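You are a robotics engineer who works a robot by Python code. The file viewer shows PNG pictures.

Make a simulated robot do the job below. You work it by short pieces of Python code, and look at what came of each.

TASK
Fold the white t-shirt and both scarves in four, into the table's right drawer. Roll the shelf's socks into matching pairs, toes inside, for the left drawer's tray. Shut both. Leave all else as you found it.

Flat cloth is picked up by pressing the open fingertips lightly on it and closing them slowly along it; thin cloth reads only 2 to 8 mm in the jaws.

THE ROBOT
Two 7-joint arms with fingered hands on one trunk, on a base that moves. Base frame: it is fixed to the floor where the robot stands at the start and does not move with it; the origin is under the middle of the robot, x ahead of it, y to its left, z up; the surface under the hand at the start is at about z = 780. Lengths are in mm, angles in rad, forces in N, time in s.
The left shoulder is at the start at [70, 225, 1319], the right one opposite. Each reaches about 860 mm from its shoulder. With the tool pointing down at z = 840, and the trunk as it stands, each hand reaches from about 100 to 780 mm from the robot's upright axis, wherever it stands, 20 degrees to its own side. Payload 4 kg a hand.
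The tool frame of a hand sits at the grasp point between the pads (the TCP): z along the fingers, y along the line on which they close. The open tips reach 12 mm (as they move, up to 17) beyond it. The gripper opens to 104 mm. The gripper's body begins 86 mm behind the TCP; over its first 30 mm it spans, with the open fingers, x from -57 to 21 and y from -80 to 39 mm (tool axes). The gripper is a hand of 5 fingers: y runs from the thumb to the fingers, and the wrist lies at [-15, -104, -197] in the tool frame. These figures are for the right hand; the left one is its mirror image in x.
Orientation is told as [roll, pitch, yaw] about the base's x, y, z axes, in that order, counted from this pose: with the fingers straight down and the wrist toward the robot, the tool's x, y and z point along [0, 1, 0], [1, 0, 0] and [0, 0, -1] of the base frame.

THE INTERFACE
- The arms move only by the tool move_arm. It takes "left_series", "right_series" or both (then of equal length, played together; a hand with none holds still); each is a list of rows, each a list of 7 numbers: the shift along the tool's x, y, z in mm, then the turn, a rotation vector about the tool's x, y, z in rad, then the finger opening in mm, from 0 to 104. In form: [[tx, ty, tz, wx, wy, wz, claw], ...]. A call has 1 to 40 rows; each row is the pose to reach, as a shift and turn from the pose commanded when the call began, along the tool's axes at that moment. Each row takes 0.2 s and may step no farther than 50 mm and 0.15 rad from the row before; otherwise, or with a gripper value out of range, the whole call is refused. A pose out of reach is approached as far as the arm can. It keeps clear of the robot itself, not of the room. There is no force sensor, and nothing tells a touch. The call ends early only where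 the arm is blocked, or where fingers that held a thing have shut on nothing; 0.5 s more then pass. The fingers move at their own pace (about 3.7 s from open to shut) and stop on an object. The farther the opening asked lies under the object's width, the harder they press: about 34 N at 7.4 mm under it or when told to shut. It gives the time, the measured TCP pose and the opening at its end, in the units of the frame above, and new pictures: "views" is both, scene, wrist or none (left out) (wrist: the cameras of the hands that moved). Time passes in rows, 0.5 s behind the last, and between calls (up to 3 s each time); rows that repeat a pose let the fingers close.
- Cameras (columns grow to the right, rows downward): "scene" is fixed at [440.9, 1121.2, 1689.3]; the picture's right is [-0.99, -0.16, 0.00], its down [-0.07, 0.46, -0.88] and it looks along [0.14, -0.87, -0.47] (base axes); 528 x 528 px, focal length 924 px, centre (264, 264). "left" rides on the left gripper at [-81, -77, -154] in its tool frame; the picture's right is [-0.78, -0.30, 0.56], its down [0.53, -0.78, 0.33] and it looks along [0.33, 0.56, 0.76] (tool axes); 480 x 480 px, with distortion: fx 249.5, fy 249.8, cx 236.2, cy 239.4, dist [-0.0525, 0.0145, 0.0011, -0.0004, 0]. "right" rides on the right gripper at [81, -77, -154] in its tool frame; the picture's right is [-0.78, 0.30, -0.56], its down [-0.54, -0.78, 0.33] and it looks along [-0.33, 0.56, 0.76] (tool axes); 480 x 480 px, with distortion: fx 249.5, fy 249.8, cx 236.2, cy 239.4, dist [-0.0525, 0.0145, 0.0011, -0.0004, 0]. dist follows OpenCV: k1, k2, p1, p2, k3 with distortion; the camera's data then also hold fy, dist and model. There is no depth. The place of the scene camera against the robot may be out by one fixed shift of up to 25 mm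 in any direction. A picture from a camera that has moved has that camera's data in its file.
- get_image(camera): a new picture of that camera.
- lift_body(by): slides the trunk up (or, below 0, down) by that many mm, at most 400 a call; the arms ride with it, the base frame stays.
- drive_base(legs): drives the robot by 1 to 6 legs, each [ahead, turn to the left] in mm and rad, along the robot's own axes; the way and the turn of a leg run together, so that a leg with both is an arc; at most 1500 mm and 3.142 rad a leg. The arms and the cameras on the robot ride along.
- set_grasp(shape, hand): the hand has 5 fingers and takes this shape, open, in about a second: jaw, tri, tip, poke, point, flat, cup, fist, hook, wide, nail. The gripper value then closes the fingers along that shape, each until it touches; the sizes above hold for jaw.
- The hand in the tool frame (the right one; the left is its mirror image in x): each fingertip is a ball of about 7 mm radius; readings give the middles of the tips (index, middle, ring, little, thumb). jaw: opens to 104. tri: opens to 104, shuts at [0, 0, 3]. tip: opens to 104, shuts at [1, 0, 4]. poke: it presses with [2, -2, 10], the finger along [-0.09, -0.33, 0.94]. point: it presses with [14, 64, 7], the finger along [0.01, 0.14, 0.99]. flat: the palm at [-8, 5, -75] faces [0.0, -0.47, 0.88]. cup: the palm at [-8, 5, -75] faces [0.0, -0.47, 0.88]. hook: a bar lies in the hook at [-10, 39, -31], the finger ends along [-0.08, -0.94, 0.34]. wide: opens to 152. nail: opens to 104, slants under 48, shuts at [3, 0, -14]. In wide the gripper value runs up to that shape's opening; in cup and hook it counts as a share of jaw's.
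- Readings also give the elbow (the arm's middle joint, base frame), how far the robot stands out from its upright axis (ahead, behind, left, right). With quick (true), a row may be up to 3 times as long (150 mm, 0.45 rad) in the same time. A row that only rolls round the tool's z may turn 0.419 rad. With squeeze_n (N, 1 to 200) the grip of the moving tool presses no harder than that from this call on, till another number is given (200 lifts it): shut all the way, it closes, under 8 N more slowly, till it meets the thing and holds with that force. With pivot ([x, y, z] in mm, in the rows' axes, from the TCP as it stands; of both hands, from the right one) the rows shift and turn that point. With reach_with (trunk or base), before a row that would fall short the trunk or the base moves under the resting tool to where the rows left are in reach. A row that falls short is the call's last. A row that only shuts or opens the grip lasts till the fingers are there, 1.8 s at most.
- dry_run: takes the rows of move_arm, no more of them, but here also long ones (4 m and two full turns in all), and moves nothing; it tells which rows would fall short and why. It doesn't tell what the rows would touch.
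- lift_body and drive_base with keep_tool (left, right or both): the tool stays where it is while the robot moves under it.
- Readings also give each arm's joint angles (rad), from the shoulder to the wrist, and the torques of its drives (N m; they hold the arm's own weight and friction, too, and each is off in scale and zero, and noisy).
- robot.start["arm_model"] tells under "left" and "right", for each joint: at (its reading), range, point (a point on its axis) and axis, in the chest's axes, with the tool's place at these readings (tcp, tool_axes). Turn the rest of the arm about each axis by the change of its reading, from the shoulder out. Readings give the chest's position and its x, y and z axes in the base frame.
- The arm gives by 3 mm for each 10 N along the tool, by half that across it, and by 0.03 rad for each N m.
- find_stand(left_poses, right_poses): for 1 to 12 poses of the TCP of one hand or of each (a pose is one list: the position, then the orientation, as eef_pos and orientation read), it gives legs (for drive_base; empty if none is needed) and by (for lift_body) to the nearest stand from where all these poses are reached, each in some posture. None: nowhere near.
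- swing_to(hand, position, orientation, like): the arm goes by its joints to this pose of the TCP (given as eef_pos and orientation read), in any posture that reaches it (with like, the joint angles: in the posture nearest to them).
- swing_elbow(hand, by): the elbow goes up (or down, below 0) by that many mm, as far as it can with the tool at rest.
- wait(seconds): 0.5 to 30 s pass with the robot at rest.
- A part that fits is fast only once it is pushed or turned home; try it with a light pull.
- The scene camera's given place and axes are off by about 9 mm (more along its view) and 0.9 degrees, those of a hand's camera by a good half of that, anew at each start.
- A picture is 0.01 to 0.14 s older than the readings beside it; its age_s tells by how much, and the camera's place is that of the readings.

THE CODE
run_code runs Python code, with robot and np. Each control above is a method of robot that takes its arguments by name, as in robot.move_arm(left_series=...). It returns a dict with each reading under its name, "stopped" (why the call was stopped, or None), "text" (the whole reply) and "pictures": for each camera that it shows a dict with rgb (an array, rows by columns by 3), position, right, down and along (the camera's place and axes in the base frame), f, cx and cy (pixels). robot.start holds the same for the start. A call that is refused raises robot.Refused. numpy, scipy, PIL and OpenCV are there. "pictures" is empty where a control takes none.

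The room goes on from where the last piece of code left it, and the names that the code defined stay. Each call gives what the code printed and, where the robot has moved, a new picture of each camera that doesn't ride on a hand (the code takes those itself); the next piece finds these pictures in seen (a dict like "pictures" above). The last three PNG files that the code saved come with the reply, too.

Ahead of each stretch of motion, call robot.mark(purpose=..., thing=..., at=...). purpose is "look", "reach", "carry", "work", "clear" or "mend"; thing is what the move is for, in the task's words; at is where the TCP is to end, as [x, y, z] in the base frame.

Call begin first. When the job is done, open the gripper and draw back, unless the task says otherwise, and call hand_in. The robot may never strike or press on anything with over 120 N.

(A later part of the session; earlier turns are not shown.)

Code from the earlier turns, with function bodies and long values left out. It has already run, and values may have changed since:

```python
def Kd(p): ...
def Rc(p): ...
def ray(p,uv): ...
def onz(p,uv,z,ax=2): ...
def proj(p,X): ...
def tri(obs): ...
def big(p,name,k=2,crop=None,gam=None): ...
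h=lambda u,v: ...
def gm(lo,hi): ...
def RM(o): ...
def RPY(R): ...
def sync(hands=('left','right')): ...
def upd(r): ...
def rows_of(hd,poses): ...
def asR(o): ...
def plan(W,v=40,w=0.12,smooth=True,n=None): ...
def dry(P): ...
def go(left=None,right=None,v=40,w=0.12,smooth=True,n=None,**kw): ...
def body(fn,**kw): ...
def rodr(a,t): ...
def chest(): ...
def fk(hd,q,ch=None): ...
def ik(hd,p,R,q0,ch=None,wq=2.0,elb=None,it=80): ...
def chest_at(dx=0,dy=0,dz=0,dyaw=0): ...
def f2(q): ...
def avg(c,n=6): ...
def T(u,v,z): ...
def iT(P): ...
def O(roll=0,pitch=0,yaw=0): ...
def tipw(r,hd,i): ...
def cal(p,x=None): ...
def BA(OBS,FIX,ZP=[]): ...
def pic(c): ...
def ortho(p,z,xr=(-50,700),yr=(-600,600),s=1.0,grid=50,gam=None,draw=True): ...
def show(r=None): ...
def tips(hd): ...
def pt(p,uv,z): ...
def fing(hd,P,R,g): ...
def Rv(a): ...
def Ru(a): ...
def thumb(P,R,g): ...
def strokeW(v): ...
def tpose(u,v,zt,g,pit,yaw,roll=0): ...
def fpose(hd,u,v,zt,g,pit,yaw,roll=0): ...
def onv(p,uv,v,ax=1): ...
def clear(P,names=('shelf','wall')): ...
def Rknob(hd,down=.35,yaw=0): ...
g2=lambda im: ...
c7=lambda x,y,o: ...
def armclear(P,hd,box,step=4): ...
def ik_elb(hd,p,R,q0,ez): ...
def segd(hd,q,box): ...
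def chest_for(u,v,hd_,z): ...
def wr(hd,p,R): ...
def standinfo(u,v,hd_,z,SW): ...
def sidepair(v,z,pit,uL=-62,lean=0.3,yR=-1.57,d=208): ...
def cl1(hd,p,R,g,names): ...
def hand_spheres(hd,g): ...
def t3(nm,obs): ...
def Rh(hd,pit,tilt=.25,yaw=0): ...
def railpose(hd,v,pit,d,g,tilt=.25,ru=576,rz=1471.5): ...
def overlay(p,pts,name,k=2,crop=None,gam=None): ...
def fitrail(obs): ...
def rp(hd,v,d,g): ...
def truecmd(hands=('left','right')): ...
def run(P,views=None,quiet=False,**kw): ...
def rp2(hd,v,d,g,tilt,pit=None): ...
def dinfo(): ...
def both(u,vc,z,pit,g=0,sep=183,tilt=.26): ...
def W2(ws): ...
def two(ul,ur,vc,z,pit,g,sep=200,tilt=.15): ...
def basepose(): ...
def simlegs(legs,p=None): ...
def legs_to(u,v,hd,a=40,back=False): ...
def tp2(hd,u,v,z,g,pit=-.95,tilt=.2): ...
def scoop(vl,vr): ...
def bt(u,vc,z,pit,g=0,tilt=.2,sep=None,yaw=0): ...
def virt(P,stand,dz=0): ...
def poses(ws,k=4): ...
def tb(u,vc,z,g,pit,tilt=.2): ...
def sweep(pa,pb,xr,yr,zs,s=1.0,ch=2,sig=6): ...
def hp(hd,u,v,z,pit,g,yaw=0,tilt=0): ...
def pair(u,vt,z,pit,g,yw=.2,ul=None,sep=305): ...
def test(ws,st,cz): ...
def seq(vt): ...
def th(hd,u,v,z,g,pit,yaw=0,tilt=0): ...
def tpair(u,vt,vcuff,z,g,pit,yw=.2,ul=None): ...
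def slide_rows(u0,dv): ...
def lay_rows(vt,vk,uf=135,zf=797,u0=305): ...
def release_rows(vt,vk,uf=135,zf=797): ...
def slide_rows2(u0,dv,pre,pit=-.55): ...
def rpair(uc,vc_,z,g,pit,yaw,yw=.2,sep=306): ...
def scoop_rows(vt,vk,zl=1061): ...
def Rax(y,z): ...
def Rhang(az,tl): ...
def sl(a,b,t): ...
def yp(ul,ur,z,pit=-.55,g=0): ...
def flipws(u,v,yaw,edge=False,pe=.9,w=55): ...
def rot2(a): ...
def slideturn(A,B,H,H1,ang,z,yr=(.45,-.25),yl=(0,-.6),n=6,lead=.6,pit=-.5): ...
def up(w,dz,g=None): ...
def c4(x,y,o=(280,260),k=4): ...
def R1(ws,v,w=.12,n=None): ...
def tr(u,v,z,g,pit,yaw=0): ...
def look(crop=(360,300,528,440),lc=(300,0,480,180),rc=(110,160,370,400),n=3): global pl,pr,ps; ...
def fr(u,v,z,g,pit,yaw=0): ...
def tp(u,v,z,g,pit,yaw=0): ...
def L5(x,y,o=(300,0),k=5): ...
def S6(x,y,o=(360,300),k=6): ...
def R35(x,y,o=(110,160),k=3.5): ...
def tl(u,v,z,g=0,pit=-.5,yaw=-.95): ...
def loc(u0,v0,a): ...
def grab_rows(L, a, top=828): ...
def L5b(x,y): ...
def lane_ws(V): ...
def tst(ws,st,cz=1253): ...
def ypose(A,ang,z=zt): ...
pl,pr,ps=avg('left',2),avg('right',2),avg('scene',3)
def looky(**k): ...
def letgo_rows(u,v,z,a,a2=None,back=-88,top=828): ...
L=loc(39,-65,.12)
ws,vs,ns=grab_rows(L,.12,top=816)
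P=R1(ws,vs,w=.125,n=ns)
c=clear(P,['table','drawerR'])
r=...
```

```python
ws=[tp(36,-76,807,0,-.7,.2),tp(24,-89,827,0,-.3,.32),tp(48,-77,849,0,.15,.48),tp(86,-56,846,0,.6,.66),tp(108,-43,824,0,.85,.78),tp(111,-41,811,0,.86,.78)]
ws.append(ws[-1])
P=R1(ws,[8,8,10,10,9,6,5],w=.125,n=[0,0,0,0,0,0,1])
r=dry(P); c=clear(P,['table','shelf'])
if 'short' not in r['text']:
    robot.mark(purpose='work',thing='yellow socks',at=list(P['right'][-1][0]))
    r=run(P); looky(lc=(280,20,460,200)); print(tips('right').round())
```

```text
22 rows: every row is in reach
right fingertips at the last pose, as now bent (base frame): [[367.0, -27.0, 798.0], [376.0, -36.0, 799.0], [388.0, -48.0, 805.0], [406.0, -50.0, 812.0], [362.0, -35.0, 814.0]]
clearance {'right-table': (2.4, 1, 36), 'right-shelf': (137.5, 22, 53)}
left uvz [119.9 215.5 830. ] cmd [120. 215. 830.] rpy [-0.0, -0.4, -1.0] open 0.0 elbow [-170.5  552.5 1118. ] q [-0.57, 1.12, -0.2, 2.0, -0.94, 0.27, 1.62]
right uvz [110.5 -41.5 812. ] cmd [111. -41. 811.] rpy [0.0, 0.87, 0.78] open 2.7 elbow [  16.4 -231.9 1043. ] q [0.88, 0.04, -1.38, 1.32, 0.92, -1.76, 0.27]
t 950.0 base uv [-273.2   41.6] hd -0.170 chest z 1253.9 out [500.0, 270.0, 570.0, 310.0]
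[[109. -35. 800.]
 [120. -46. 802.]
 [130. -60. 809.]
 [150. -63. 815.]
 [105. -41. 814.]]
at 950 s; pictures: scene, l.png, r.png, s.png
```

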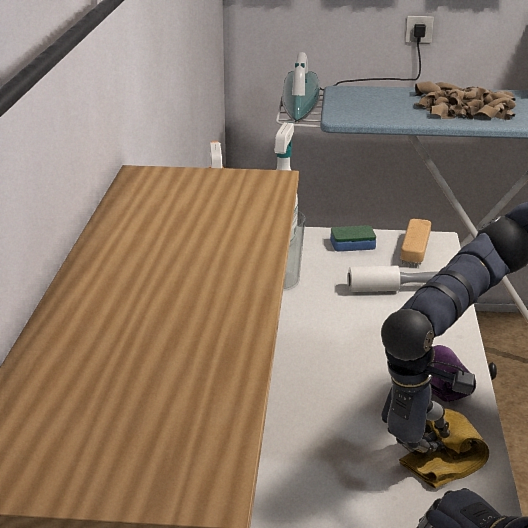

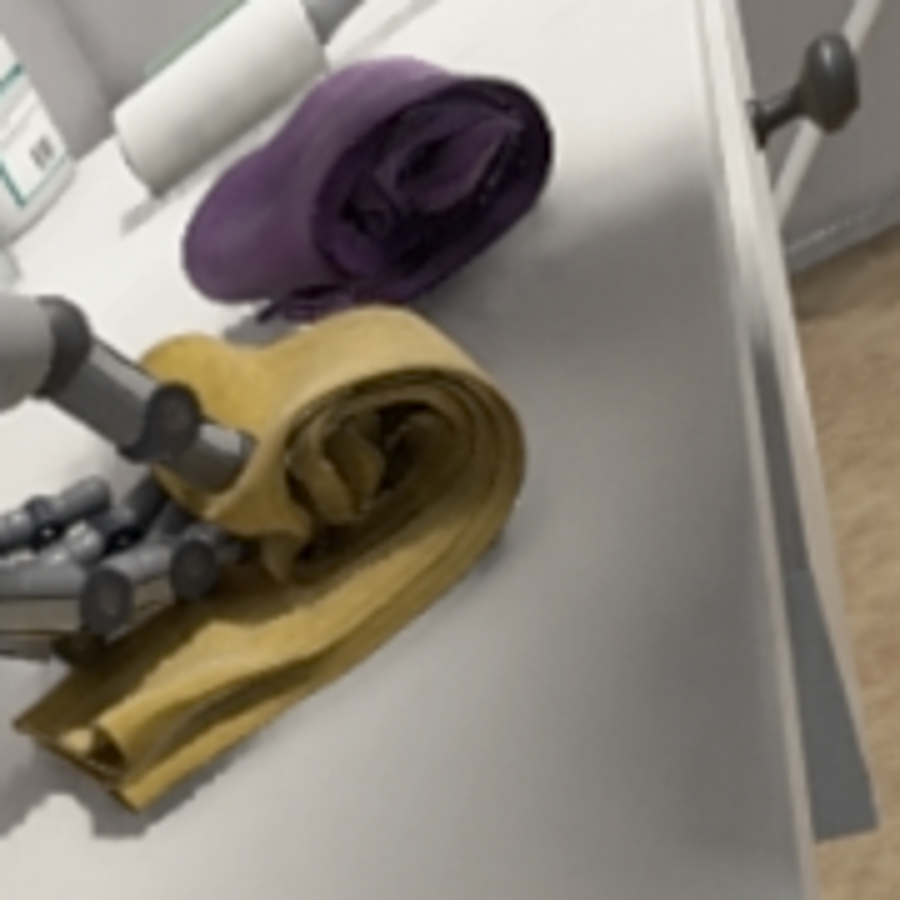

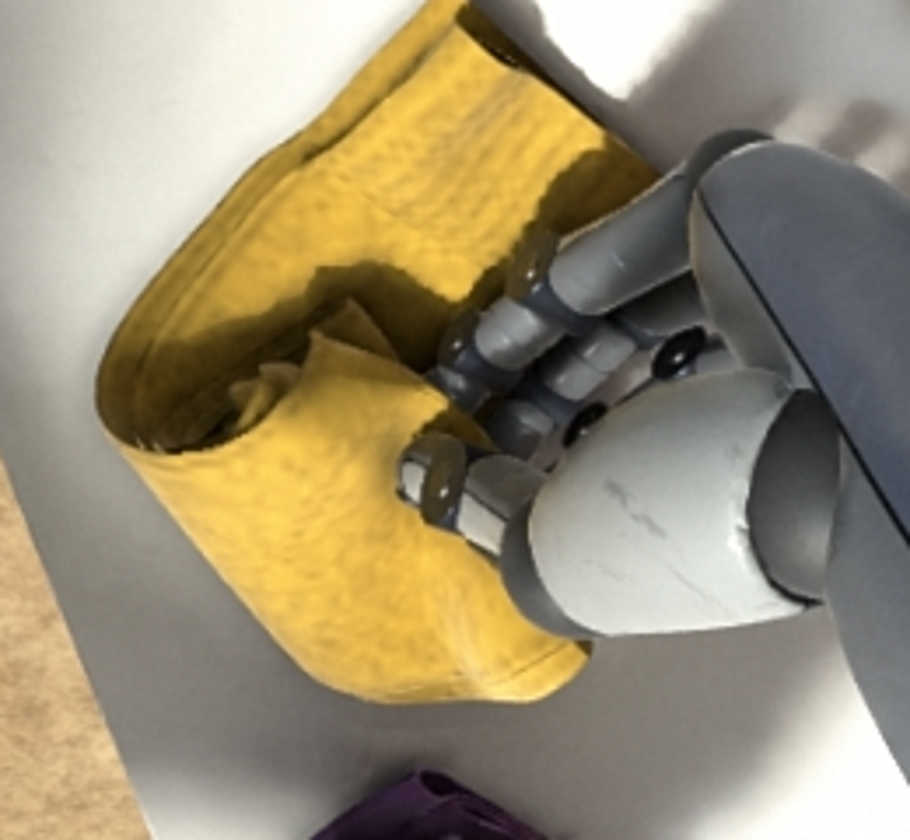

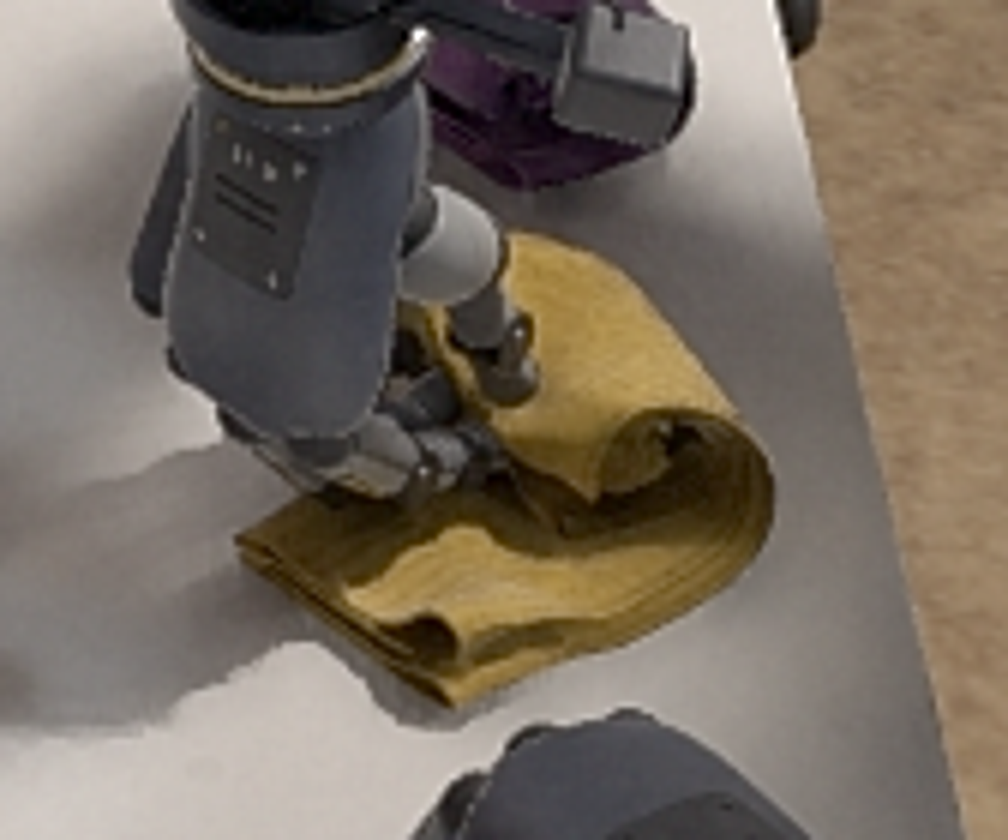

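```python
ws0=[tp(106,-32,818,0,.86,.82),tp(99,-22,812,0,.86,.85)]
ws,vs,ns=letgo_rows(94,-26,815,.85,a2=.6,back=-98,top=828)
P=R1(ws0+ws,[6,6]+vs,w=.125,n=[0,0]+ns)
r=dry(P); c=clear(P,['table','shelf'])
if 'short' not in r['text']:
    robot.mark(purpose='work',thing='yellow socks',at=list(P['right'][-1][0]))
    r=run(P); looky(lc=(280,20,460,200),rc=(60,160,320,400)); print(tips('right').round())
    ortho(ps,784,xr=(-40,260),yr=(-180,140),s=2.5,gam=lambda a:(255*(a/255.)**.75).astype(np.uint8)).save('s.png')
```

```text
27 rows: every row is in reach
right fingertips at the last pose, as now bent (base frame): [[309.0, -72.0, 861.0], [317.0, -88.0, 860.0], [323.0, -103.0, 857.0], [327.0, -121.0, 867.0], [300.0, -82.0, 851.0]]
clearance {'right-table': (9.5, 10, 0), 'right-shelf': (139.0, 1, 53)}
left uvz [119.9 215.5 830. ] cmd [120. 215. 830.] rpy [-0.0, -0.4, -1.0] open 0.0 elbow [-169.5  552.5 1118. ] q [-0.58, 1.12, -0.19, 2.0, -0.94, 0.26, 1.62]
right uvz [ 46.3 -88.1 855.1] cmd [ 46.8 -87.7 854.1] rpy [-0.0, -0.84, 0.61] open 54.1 elbow [-379.8 -351.2  998. ] q [-0.48, 0.61, -0.52, 2.08, -0.29, 0.14, 0.48]
t 956.5 base uv [-273.2   41.6] hd -0.170 chest z 1253.1 out [400.0, 270.0, 570.0, 500.0]
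[[  64.  -69.  878.]
 [  73.  -82.  879.]
 [  80.  -97.  881.]
 [  84. -114.  891.]
 [  30. -100.  827.]]
at 956 s; pictures: scene, l.png, r.png, s.png
```

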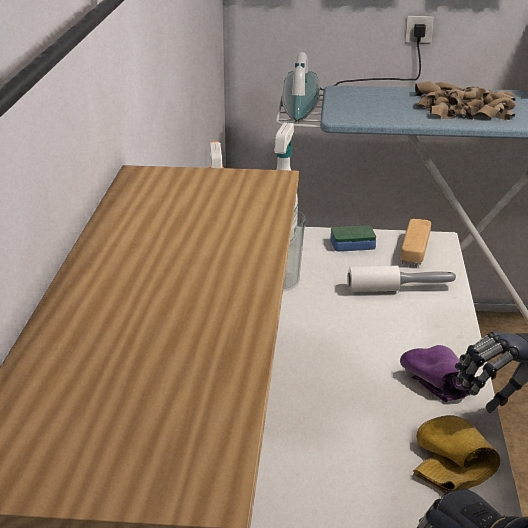

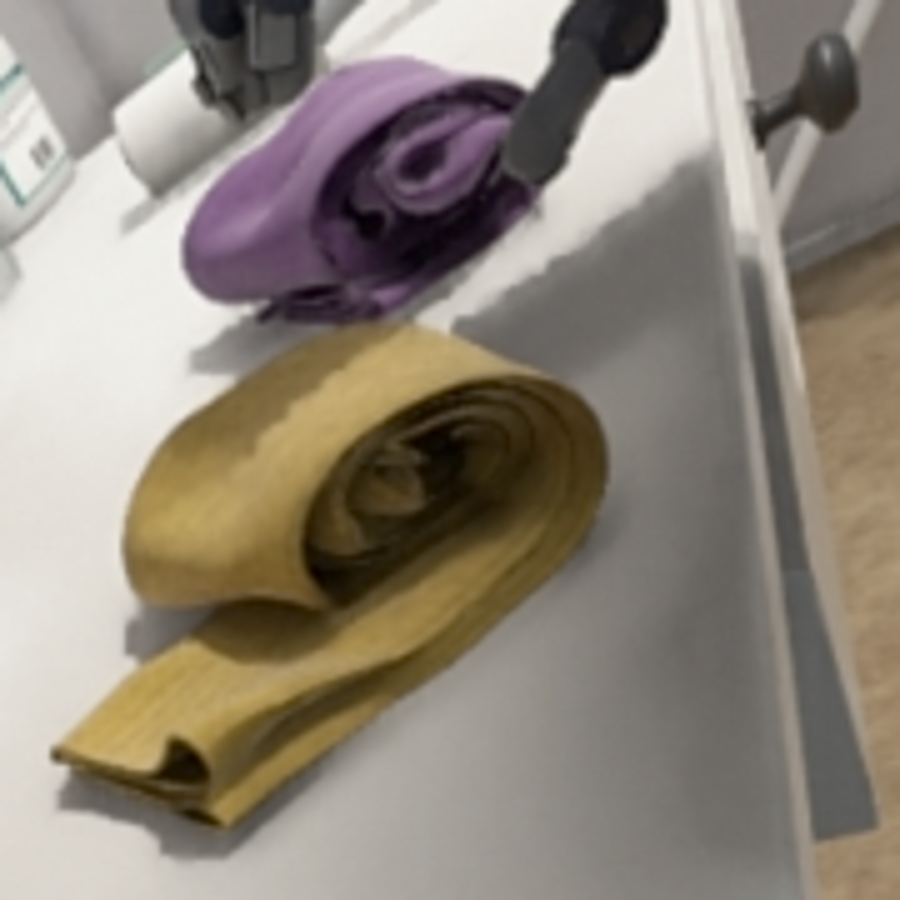

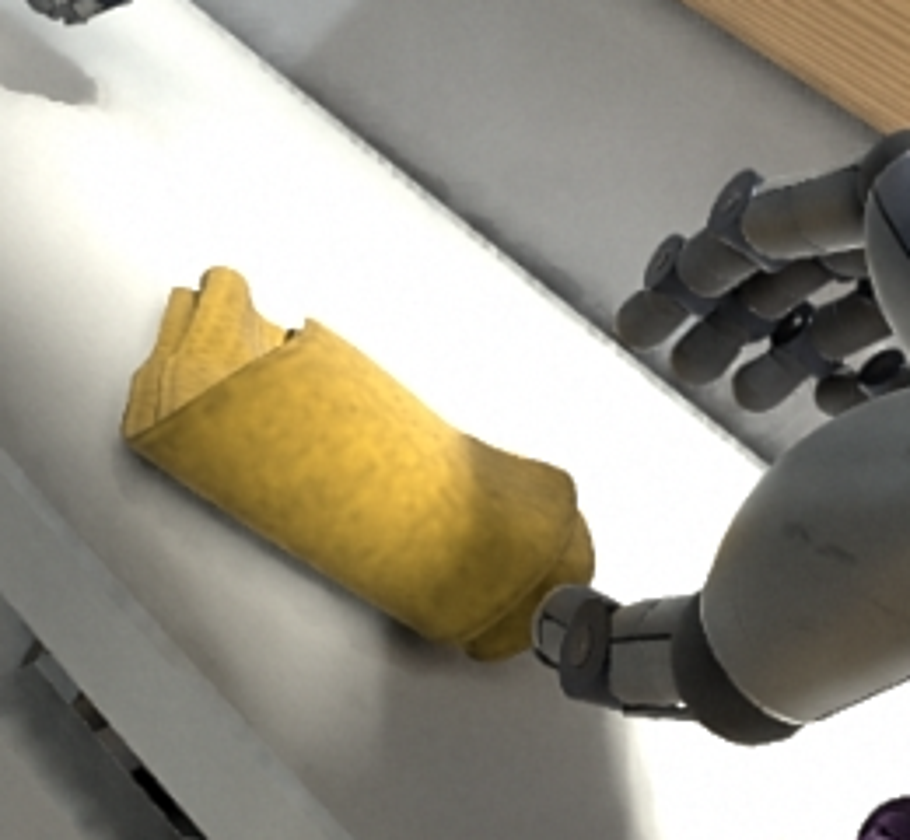

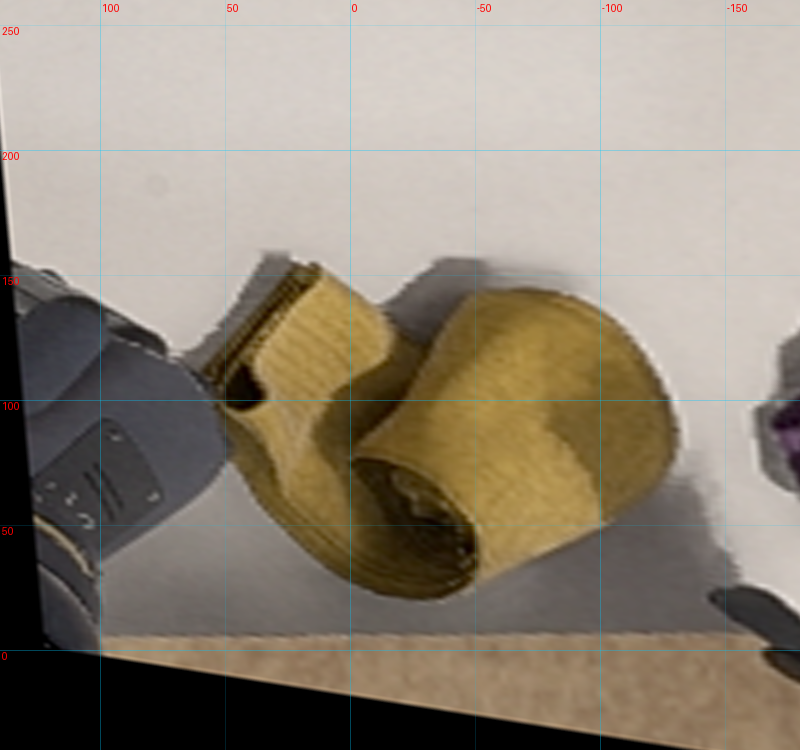

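```python
def R35b(x,y): return c4(x,y,(60,160),3.5)
print([pt(pr,h(*R35b(*q)),z).round() for q in[(128,442),(290,555),(450,648)] for z in(788,796)])
t3('left rear',[(pl,L5b(604,480)),(pr,R35b(127,438))])
L=loc(37,-44,.45)
ws,vs,ns=grab_rows(L,.45,top=822)
P=R1(ws,vs,w=.125,n=ns)
ws2=[tp(32,-54,807,0,-.7,.5),tp(20,-68,827,0,-.3,.58),tp(40,-51,850,0,.15,.72),tp(73,-20,847,0,.6,.88),tp(93,-2,825,0,.82,.98),tp(96,1,812,0,.84,1.0)]
r=dry(P); c=clear(P,['table','drawerR'])
r2=dry({'right':P['right']+poses([{'right':w} for w in ws2],2)['right']})
```

```text
[array([ 27.,   2., 788.]), array([ 16.,  -6., 796.]), array([ 42., -41., 788.]), array([ 30., -46., 796.]), array([ 62., -81., 788.]), array([ 48., -83., 796.])]
left rear [ 23.3   0.5 790.1] [1.0, 1.0]
21 rows: every row is in reach
right fingertips at the last pose, as now bent (base frame): [[324.0, -15.0, 820.0], [332.0, -30.0, 820.0], [338.0, -45.0, 824.0], [340.0, -61.0, 834.0], [286.0, -44.0, 769.0]]
clearance {'right-table': (-2.3, 16, 36), 'right-drawerR': (27.7, 16, 36)}
32 rows: every row is in reach
right fingertips at the last pose, as now bent (base frame): [[350.0, 28.0, 784.0], [365.0, 20.0, 784.0], [381.0, 16.0, 786.0], [399.0, 18.0, 792.0], [334.0, -14.0, 837.0]]
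at 956 s; pictures: scene
```

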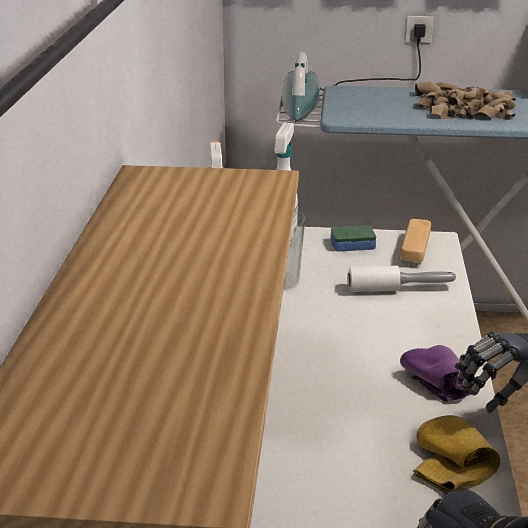

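```python
show()
looky()
```

```text
left uvz [119.9 215.5 830. ] cmd [120. 215. 830.] rpy [-0.0, -0.4, -1.0] open 0.0 elbow [-169.5  552.5 1118. ] q [-0.58, 1.12, -0.19, 2.0, -0.94, 0.26, 1.62]
right uvz [ 46.3 -88.1 855.1] cmd [ 46.8 -87.7 854.1] rpy [-0.0, -0.84, 0.61] open 54.1 elbow [-379.8 -351.2  998. ] q [-0.48, 0.61, -0.52, 2.08, -0.29, 0.14, 0.48]
t 956.5 base uv [-273.2   41.6] hd -0.170 chest z 1253.1 out [400.0, 270.0, 570.0, 500.0]
at 956 s; pictures: l.png, r.png, s.png
```

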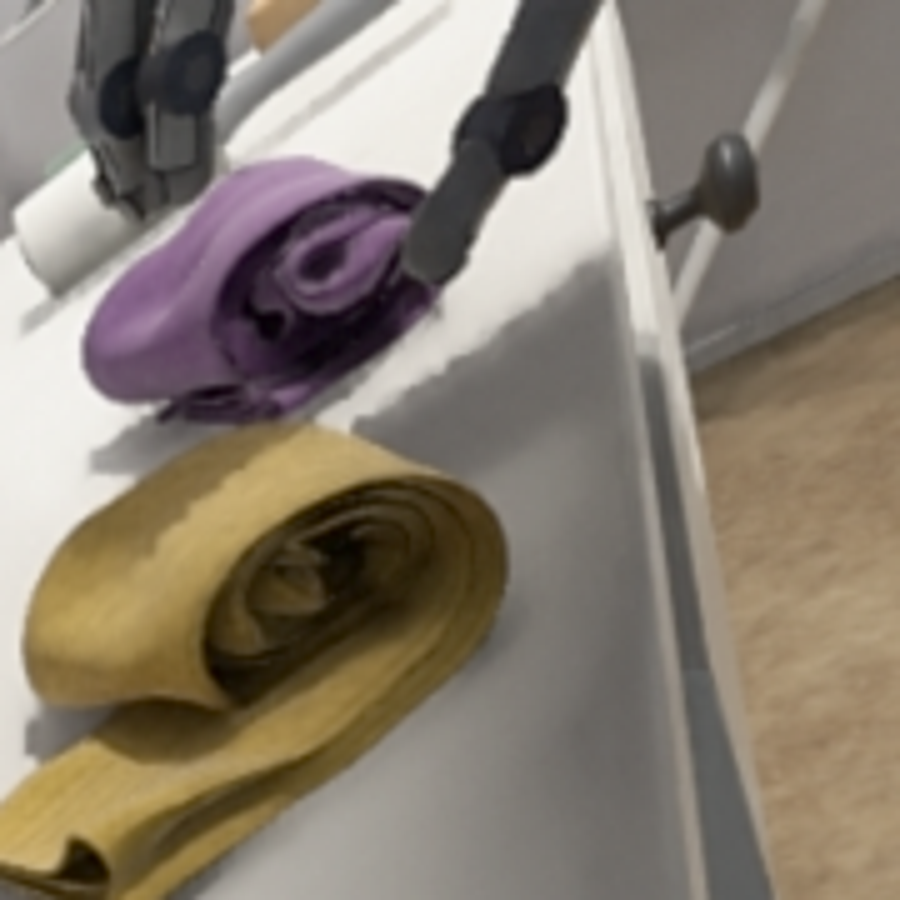

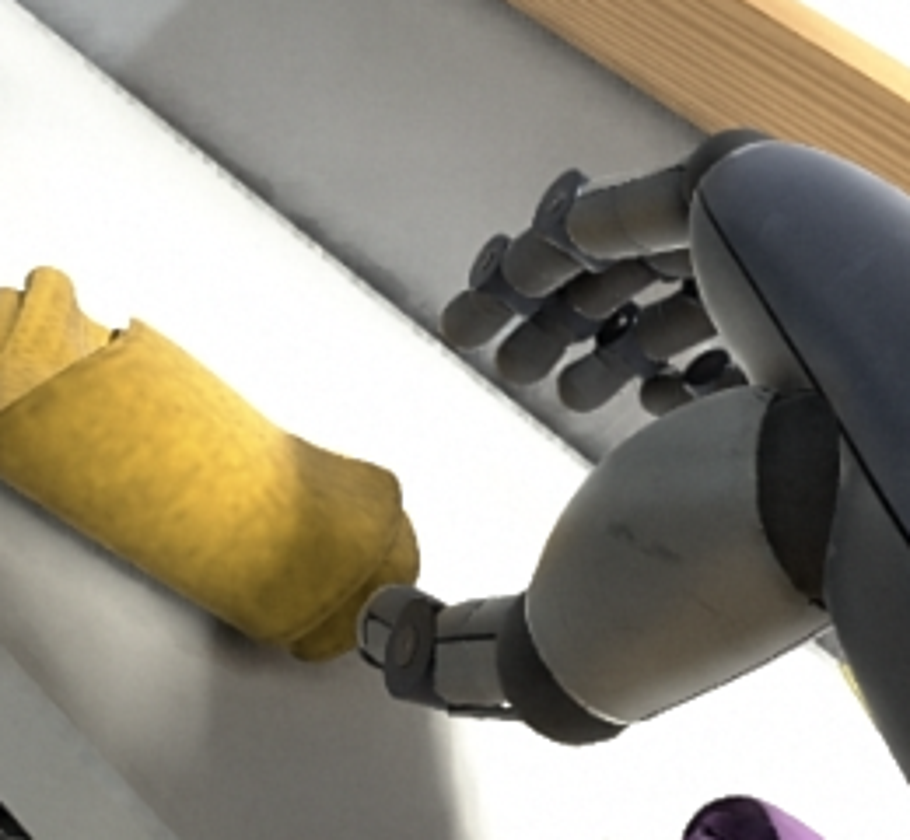

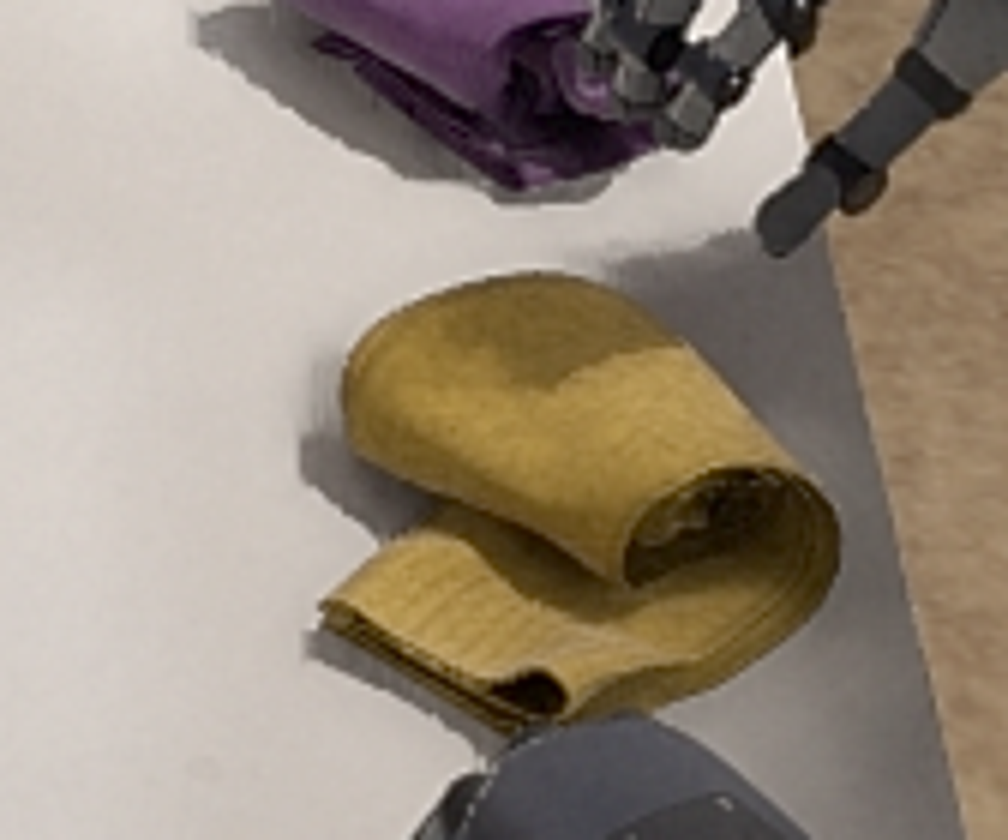

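```python
print([ (iT(w[0]).round(0).tolist(),w[2]) for w in ws2])
print([ (iT(w[0]).round(0).tolist(),round(w[2])) for w in P['right']][::3])
r=dry(P)
if 'short' not in r['text']:
    robot.mark(purpose='reach',thing='yellow socks',at=[float(x) for x in P['right'][-1][0]])
    r=run(P)
    looky(lc=(280,20,460,200))
```

```text
[([32.0, -54.0, 807.0], 0), ([20.0, -68.0, 827.0], 0), ([40.0, -51.0, 850.0], 0), ([73.0, -20.0, 847.0], 0), ([93.0, -2.0, 825.0], 0), ([96.0, 1.0, 812.0], 0)]
[([43.0, -74.0, 846.0], 56), ([38.0, -46.0, 826.0], 56), ([44.0, -41.0, 813.0], 47), ([46.0, -40.0, 808.0], 34), ([48.0, -38.0, 802.0], 20), ([51.0, -37.0, 798.0], 8), ([52.0, -37.0, 797.0], 0)]
21 rows: every row is in reach
right fingertips at the last pose, as now bent (base frame): [[324.0, -15.0, 820.0], [332.0, -30.0, 820.0], [338.0, -45.0, 824.0], [340.0, -61.0, 834.0], [286.0, -44.0, 769.0]]
left uvz [119.7 215.5 830.1] cmd [120. 215. 830.] rpy [-0.0, -0.4, -1.0] open 0.0 elbow [-169.5  552.5 1118. ] q [-0.58, 1.12, -0.19, 2.0, -0.94, 0.26, 1.62]
right uvz [ 51.1 -37.4 799.1] cmd [ 51.7 -36.9 796.9] rpy [0.0, -0.85, 0.45] open 9.9 elbow [-401.1 -236.2  967. ] q [-0.55, 0.25, -0.48, 1.85, -0.38, 0.24, 0.28]
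t 961.0 base uv [-273.2   41.6] hd -0.170 chest z 1253.1 out [400.0, 270.0, 570.0, 390.0]
at 961 s; pictures: scene, l.png, r.png, s.png
```

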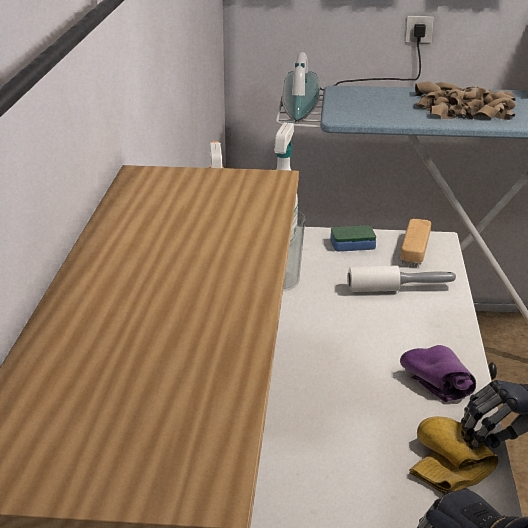

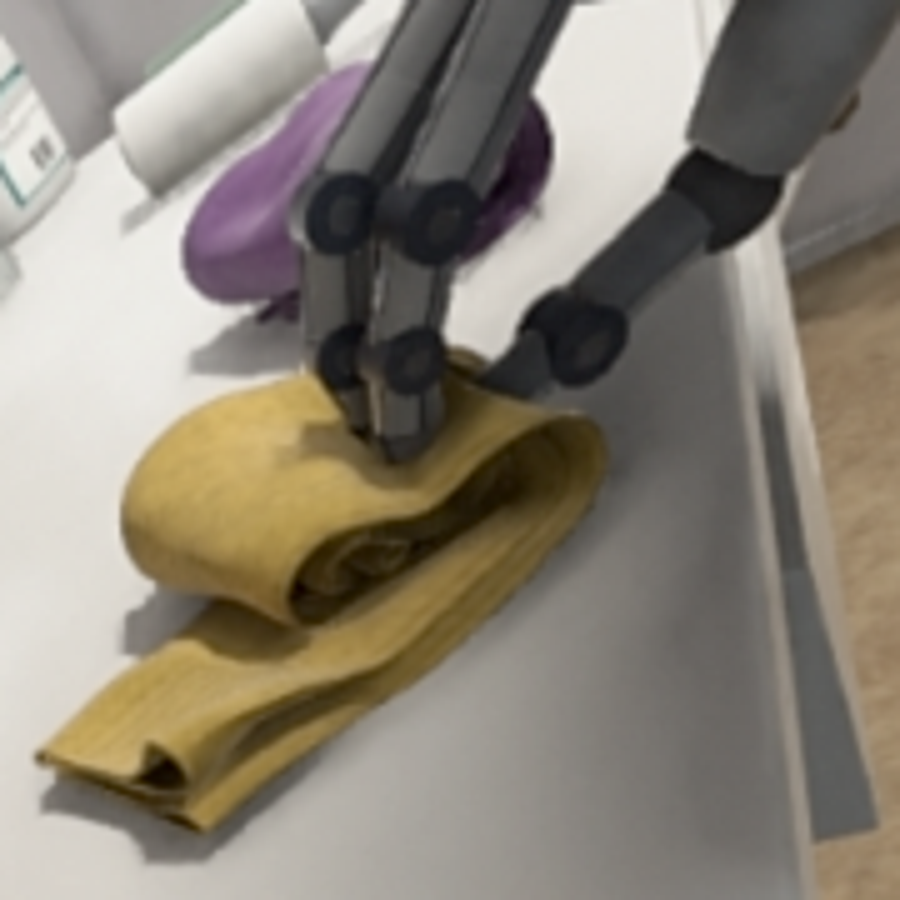

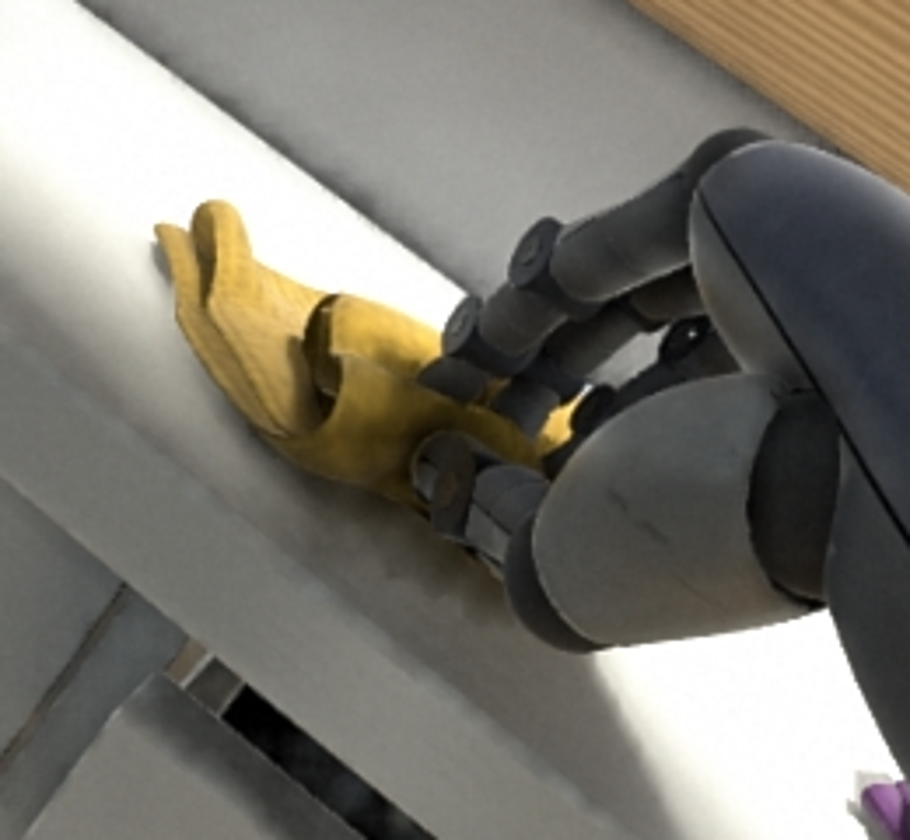

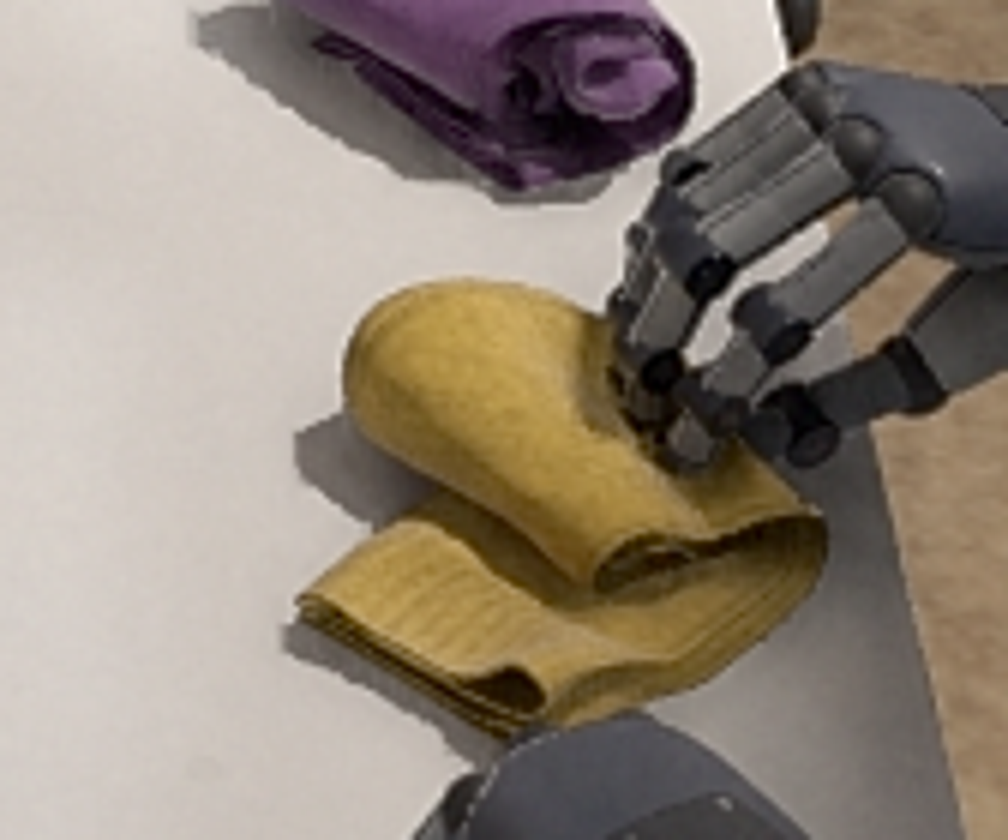

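```python
P=R1(ws2+[ws2[-1]],[8,8,10,10,9,6,5],w=.125,n=[0]*6+[1])
r=dry(P); clear(P,('table',))
if 'short' not in r['text']:
    robot.mark(purpose='work',thing='yellow socks',at=[float(x) for x in P['right'][-1][0]])
    r=run(P)
    looky(lc=(280,20,460,200))
```

```text
23 rows: every row is in reach
right fingertips at the last pose, as now bent (base frame): [[343.0, 17.0, 798.0], [359.0, 9.0, 798.0], [373.0, 0.0, 804.0], [391.0, 2.0, 813.0], [343.0, 7.0, 815.0]]
clearance {'right-table': (1.9, 1, 36)}
left uvz [119.9 215.5 830. ] cmd [120. 215. 830.] rpy [-0.0, -0.4, -1.0] open 0.0 elbow [-169.5  552.5 1118. ] q [-0.57, 1.12, -0.19, 2.0, -0.94, 0.26, 1.62]
right uvz [ 94.6   0.8 812.2] cmd [ 96.   1. 812.] rpy [0.0, 0.84, 1.0] open 6.1 elbow [   8.1 -196.2 1030. ] q [0.82, -0.06, -1.38, 1.32, 0.81, -1.78, 0.14]
t 966.8 base uv [-273.2   41.6] hd -0.170 chest z 1253.2 out [460.0, 270.0, 570.0, 310.0]
at 968 s; pictures: scene, l.png, r.png, s.png
```

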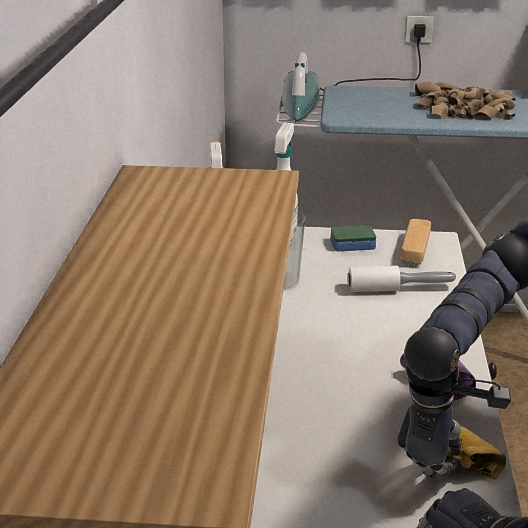

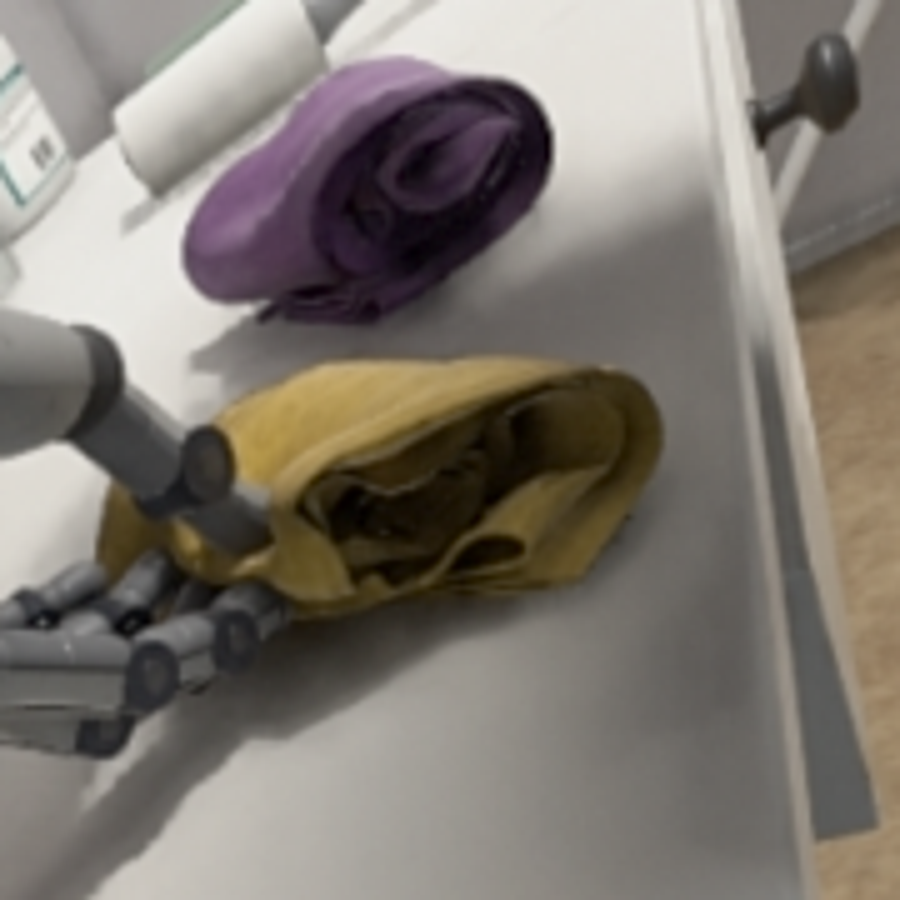

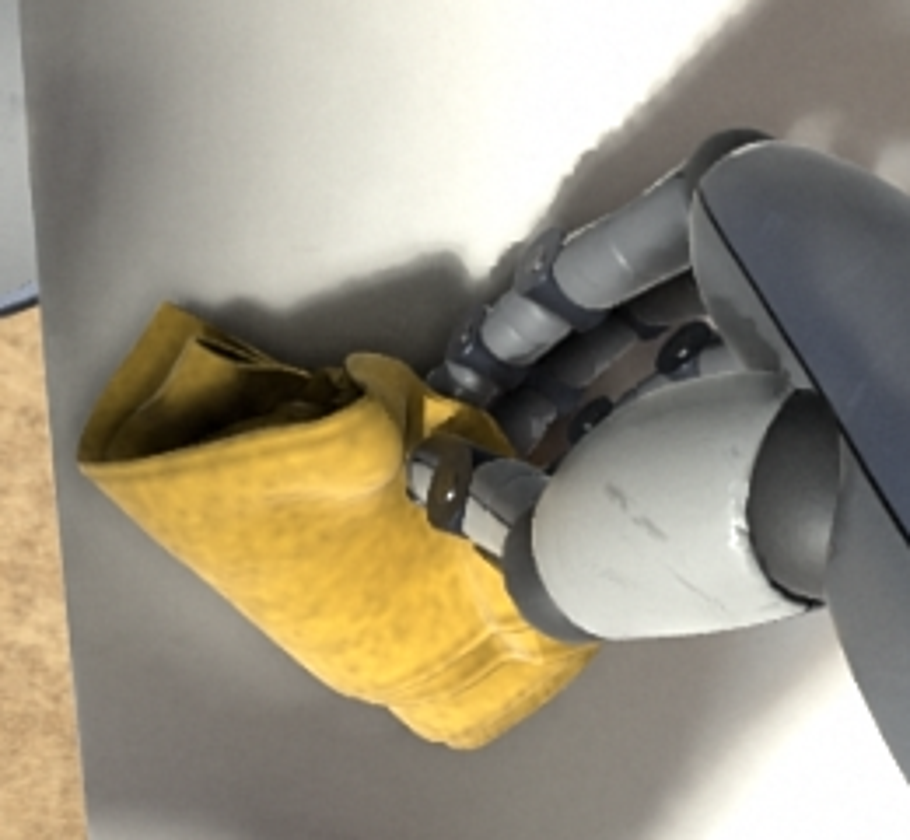

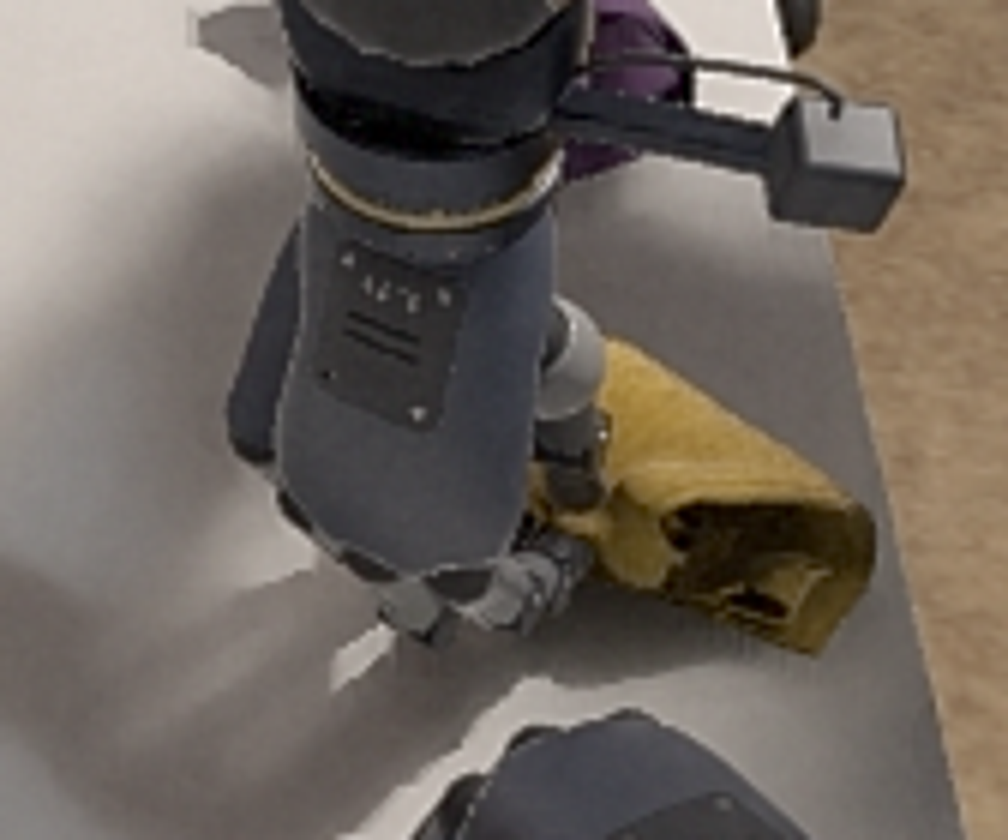

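```python
big(pr,'r.png',6,crop=(120,230,290,390),gam=lambda a:(255*(a/255.)**.6).astype(np.uint8))
big(ps,'s.png',12,crop=(440,420,520,490),gam=lambda a:(255*(a/255.)**.55).astype(np.uint8))
big(pl,'l.png',8,crop=(290,80,420,160),gam=lambda a:(255*(a/255.)**.55).astype(np.uint8))
```

```text
at 968 s; pictures: r.png, s.png, l.png
```

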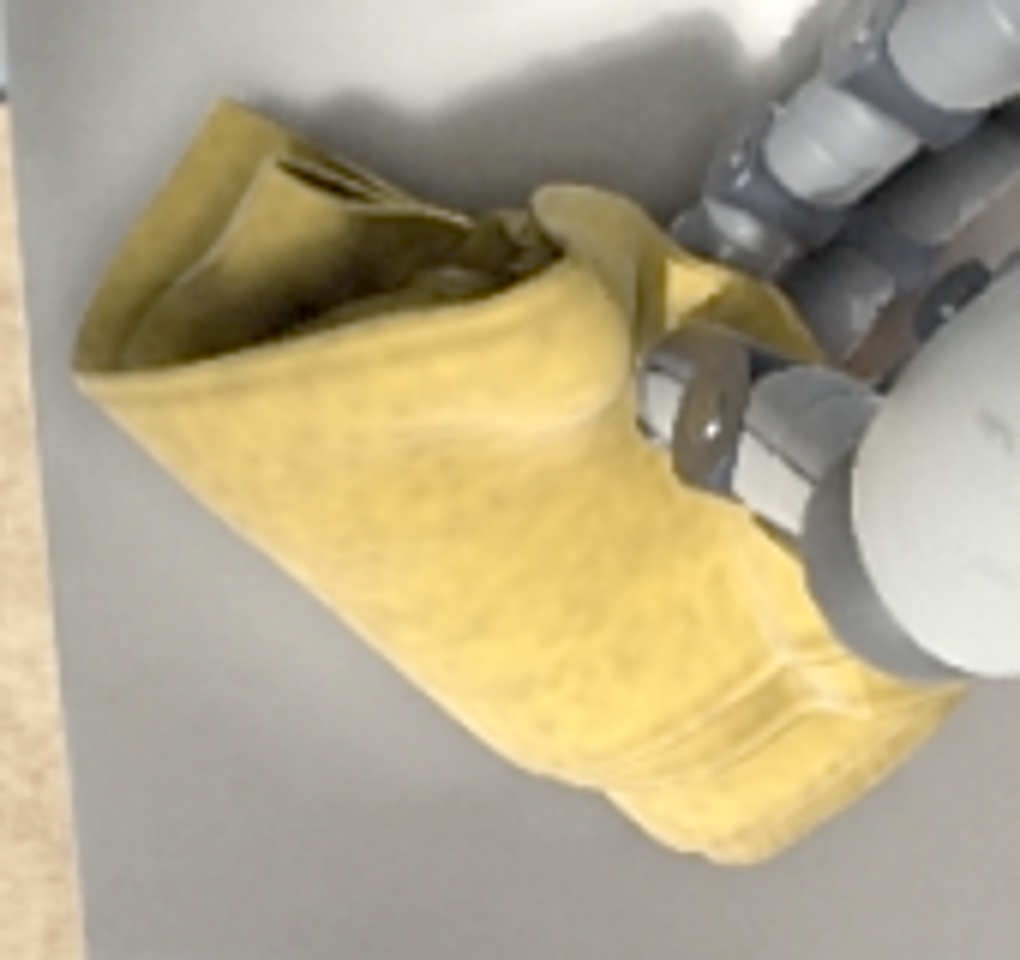

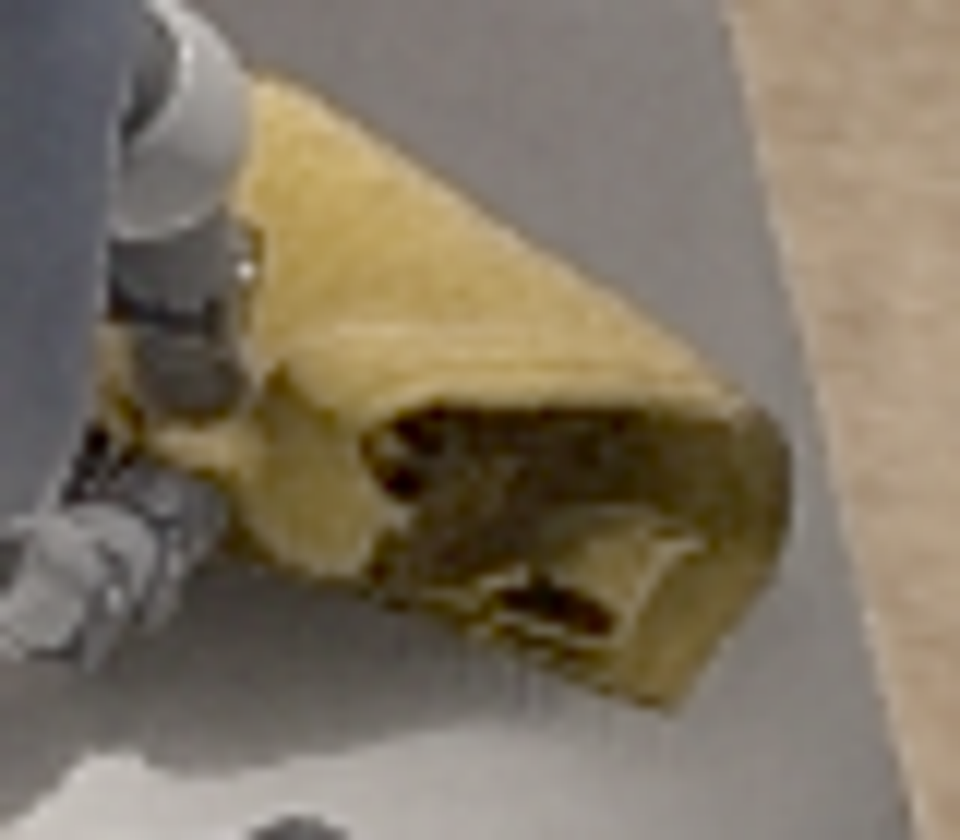

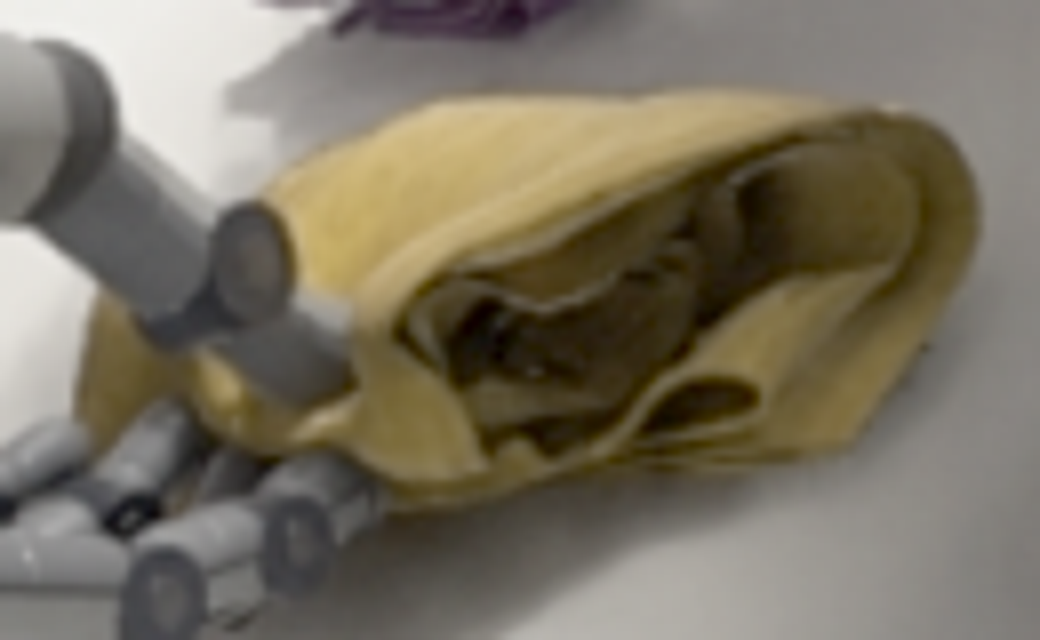

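```python
r6=lambda x,y:c4(x,y,(120,230),6); s12=lambda x,y:c4(x,y,(440,420),12); l8=lambda x,y:c4(x,y,(290,80),8)
t3('cuff corner',[(pr,r6(225,100)),(ps,s12(678,712)),(pl,l8(850,450))])
t3('rear apex L',[(pr,r6(77,375)),(ps,s12(790,470)),(pl,l8(975,190))])
t3('cuff edge',[(pr,r6(468,220)),(ps,s12(400,600)),(pl,l8(520,487))])
t3('front L',[(pr,r6(535,195)),(ps,s12(350,570)),(pl,l8(470,470))])
for nm,xy,z in [('rear R',(700,855),805),('R end',(765,862),805),('front R',(965,690),800),('rear mid',(530,770),805)]: print(nm,pt(pr,h(*r6(*xy)),z).round())
ortho(pr,800,(-30,200),(-130,100),4,grid=25).save('o.png')
```

```text
cuff corner [ 30.2  19.1 780. ] [0.9, 0.6, 1.0]
rear apex L [ 12.6 -17.7 788.9] [0.6, 1.0, 1.1]
cuff edge [ 65.6   8.9 788.3] [2.7, 1.3, 3.2]
front L [ 72.   14.1 795.6] [0.2, 0.3, 0.2]
rear R [103. -93. 805.]
R end [113. -95. 805.]
front R [143. -67. 800.]
rear mid [ 76. -74. 805.]
at 968 s; pictures: o.png
```

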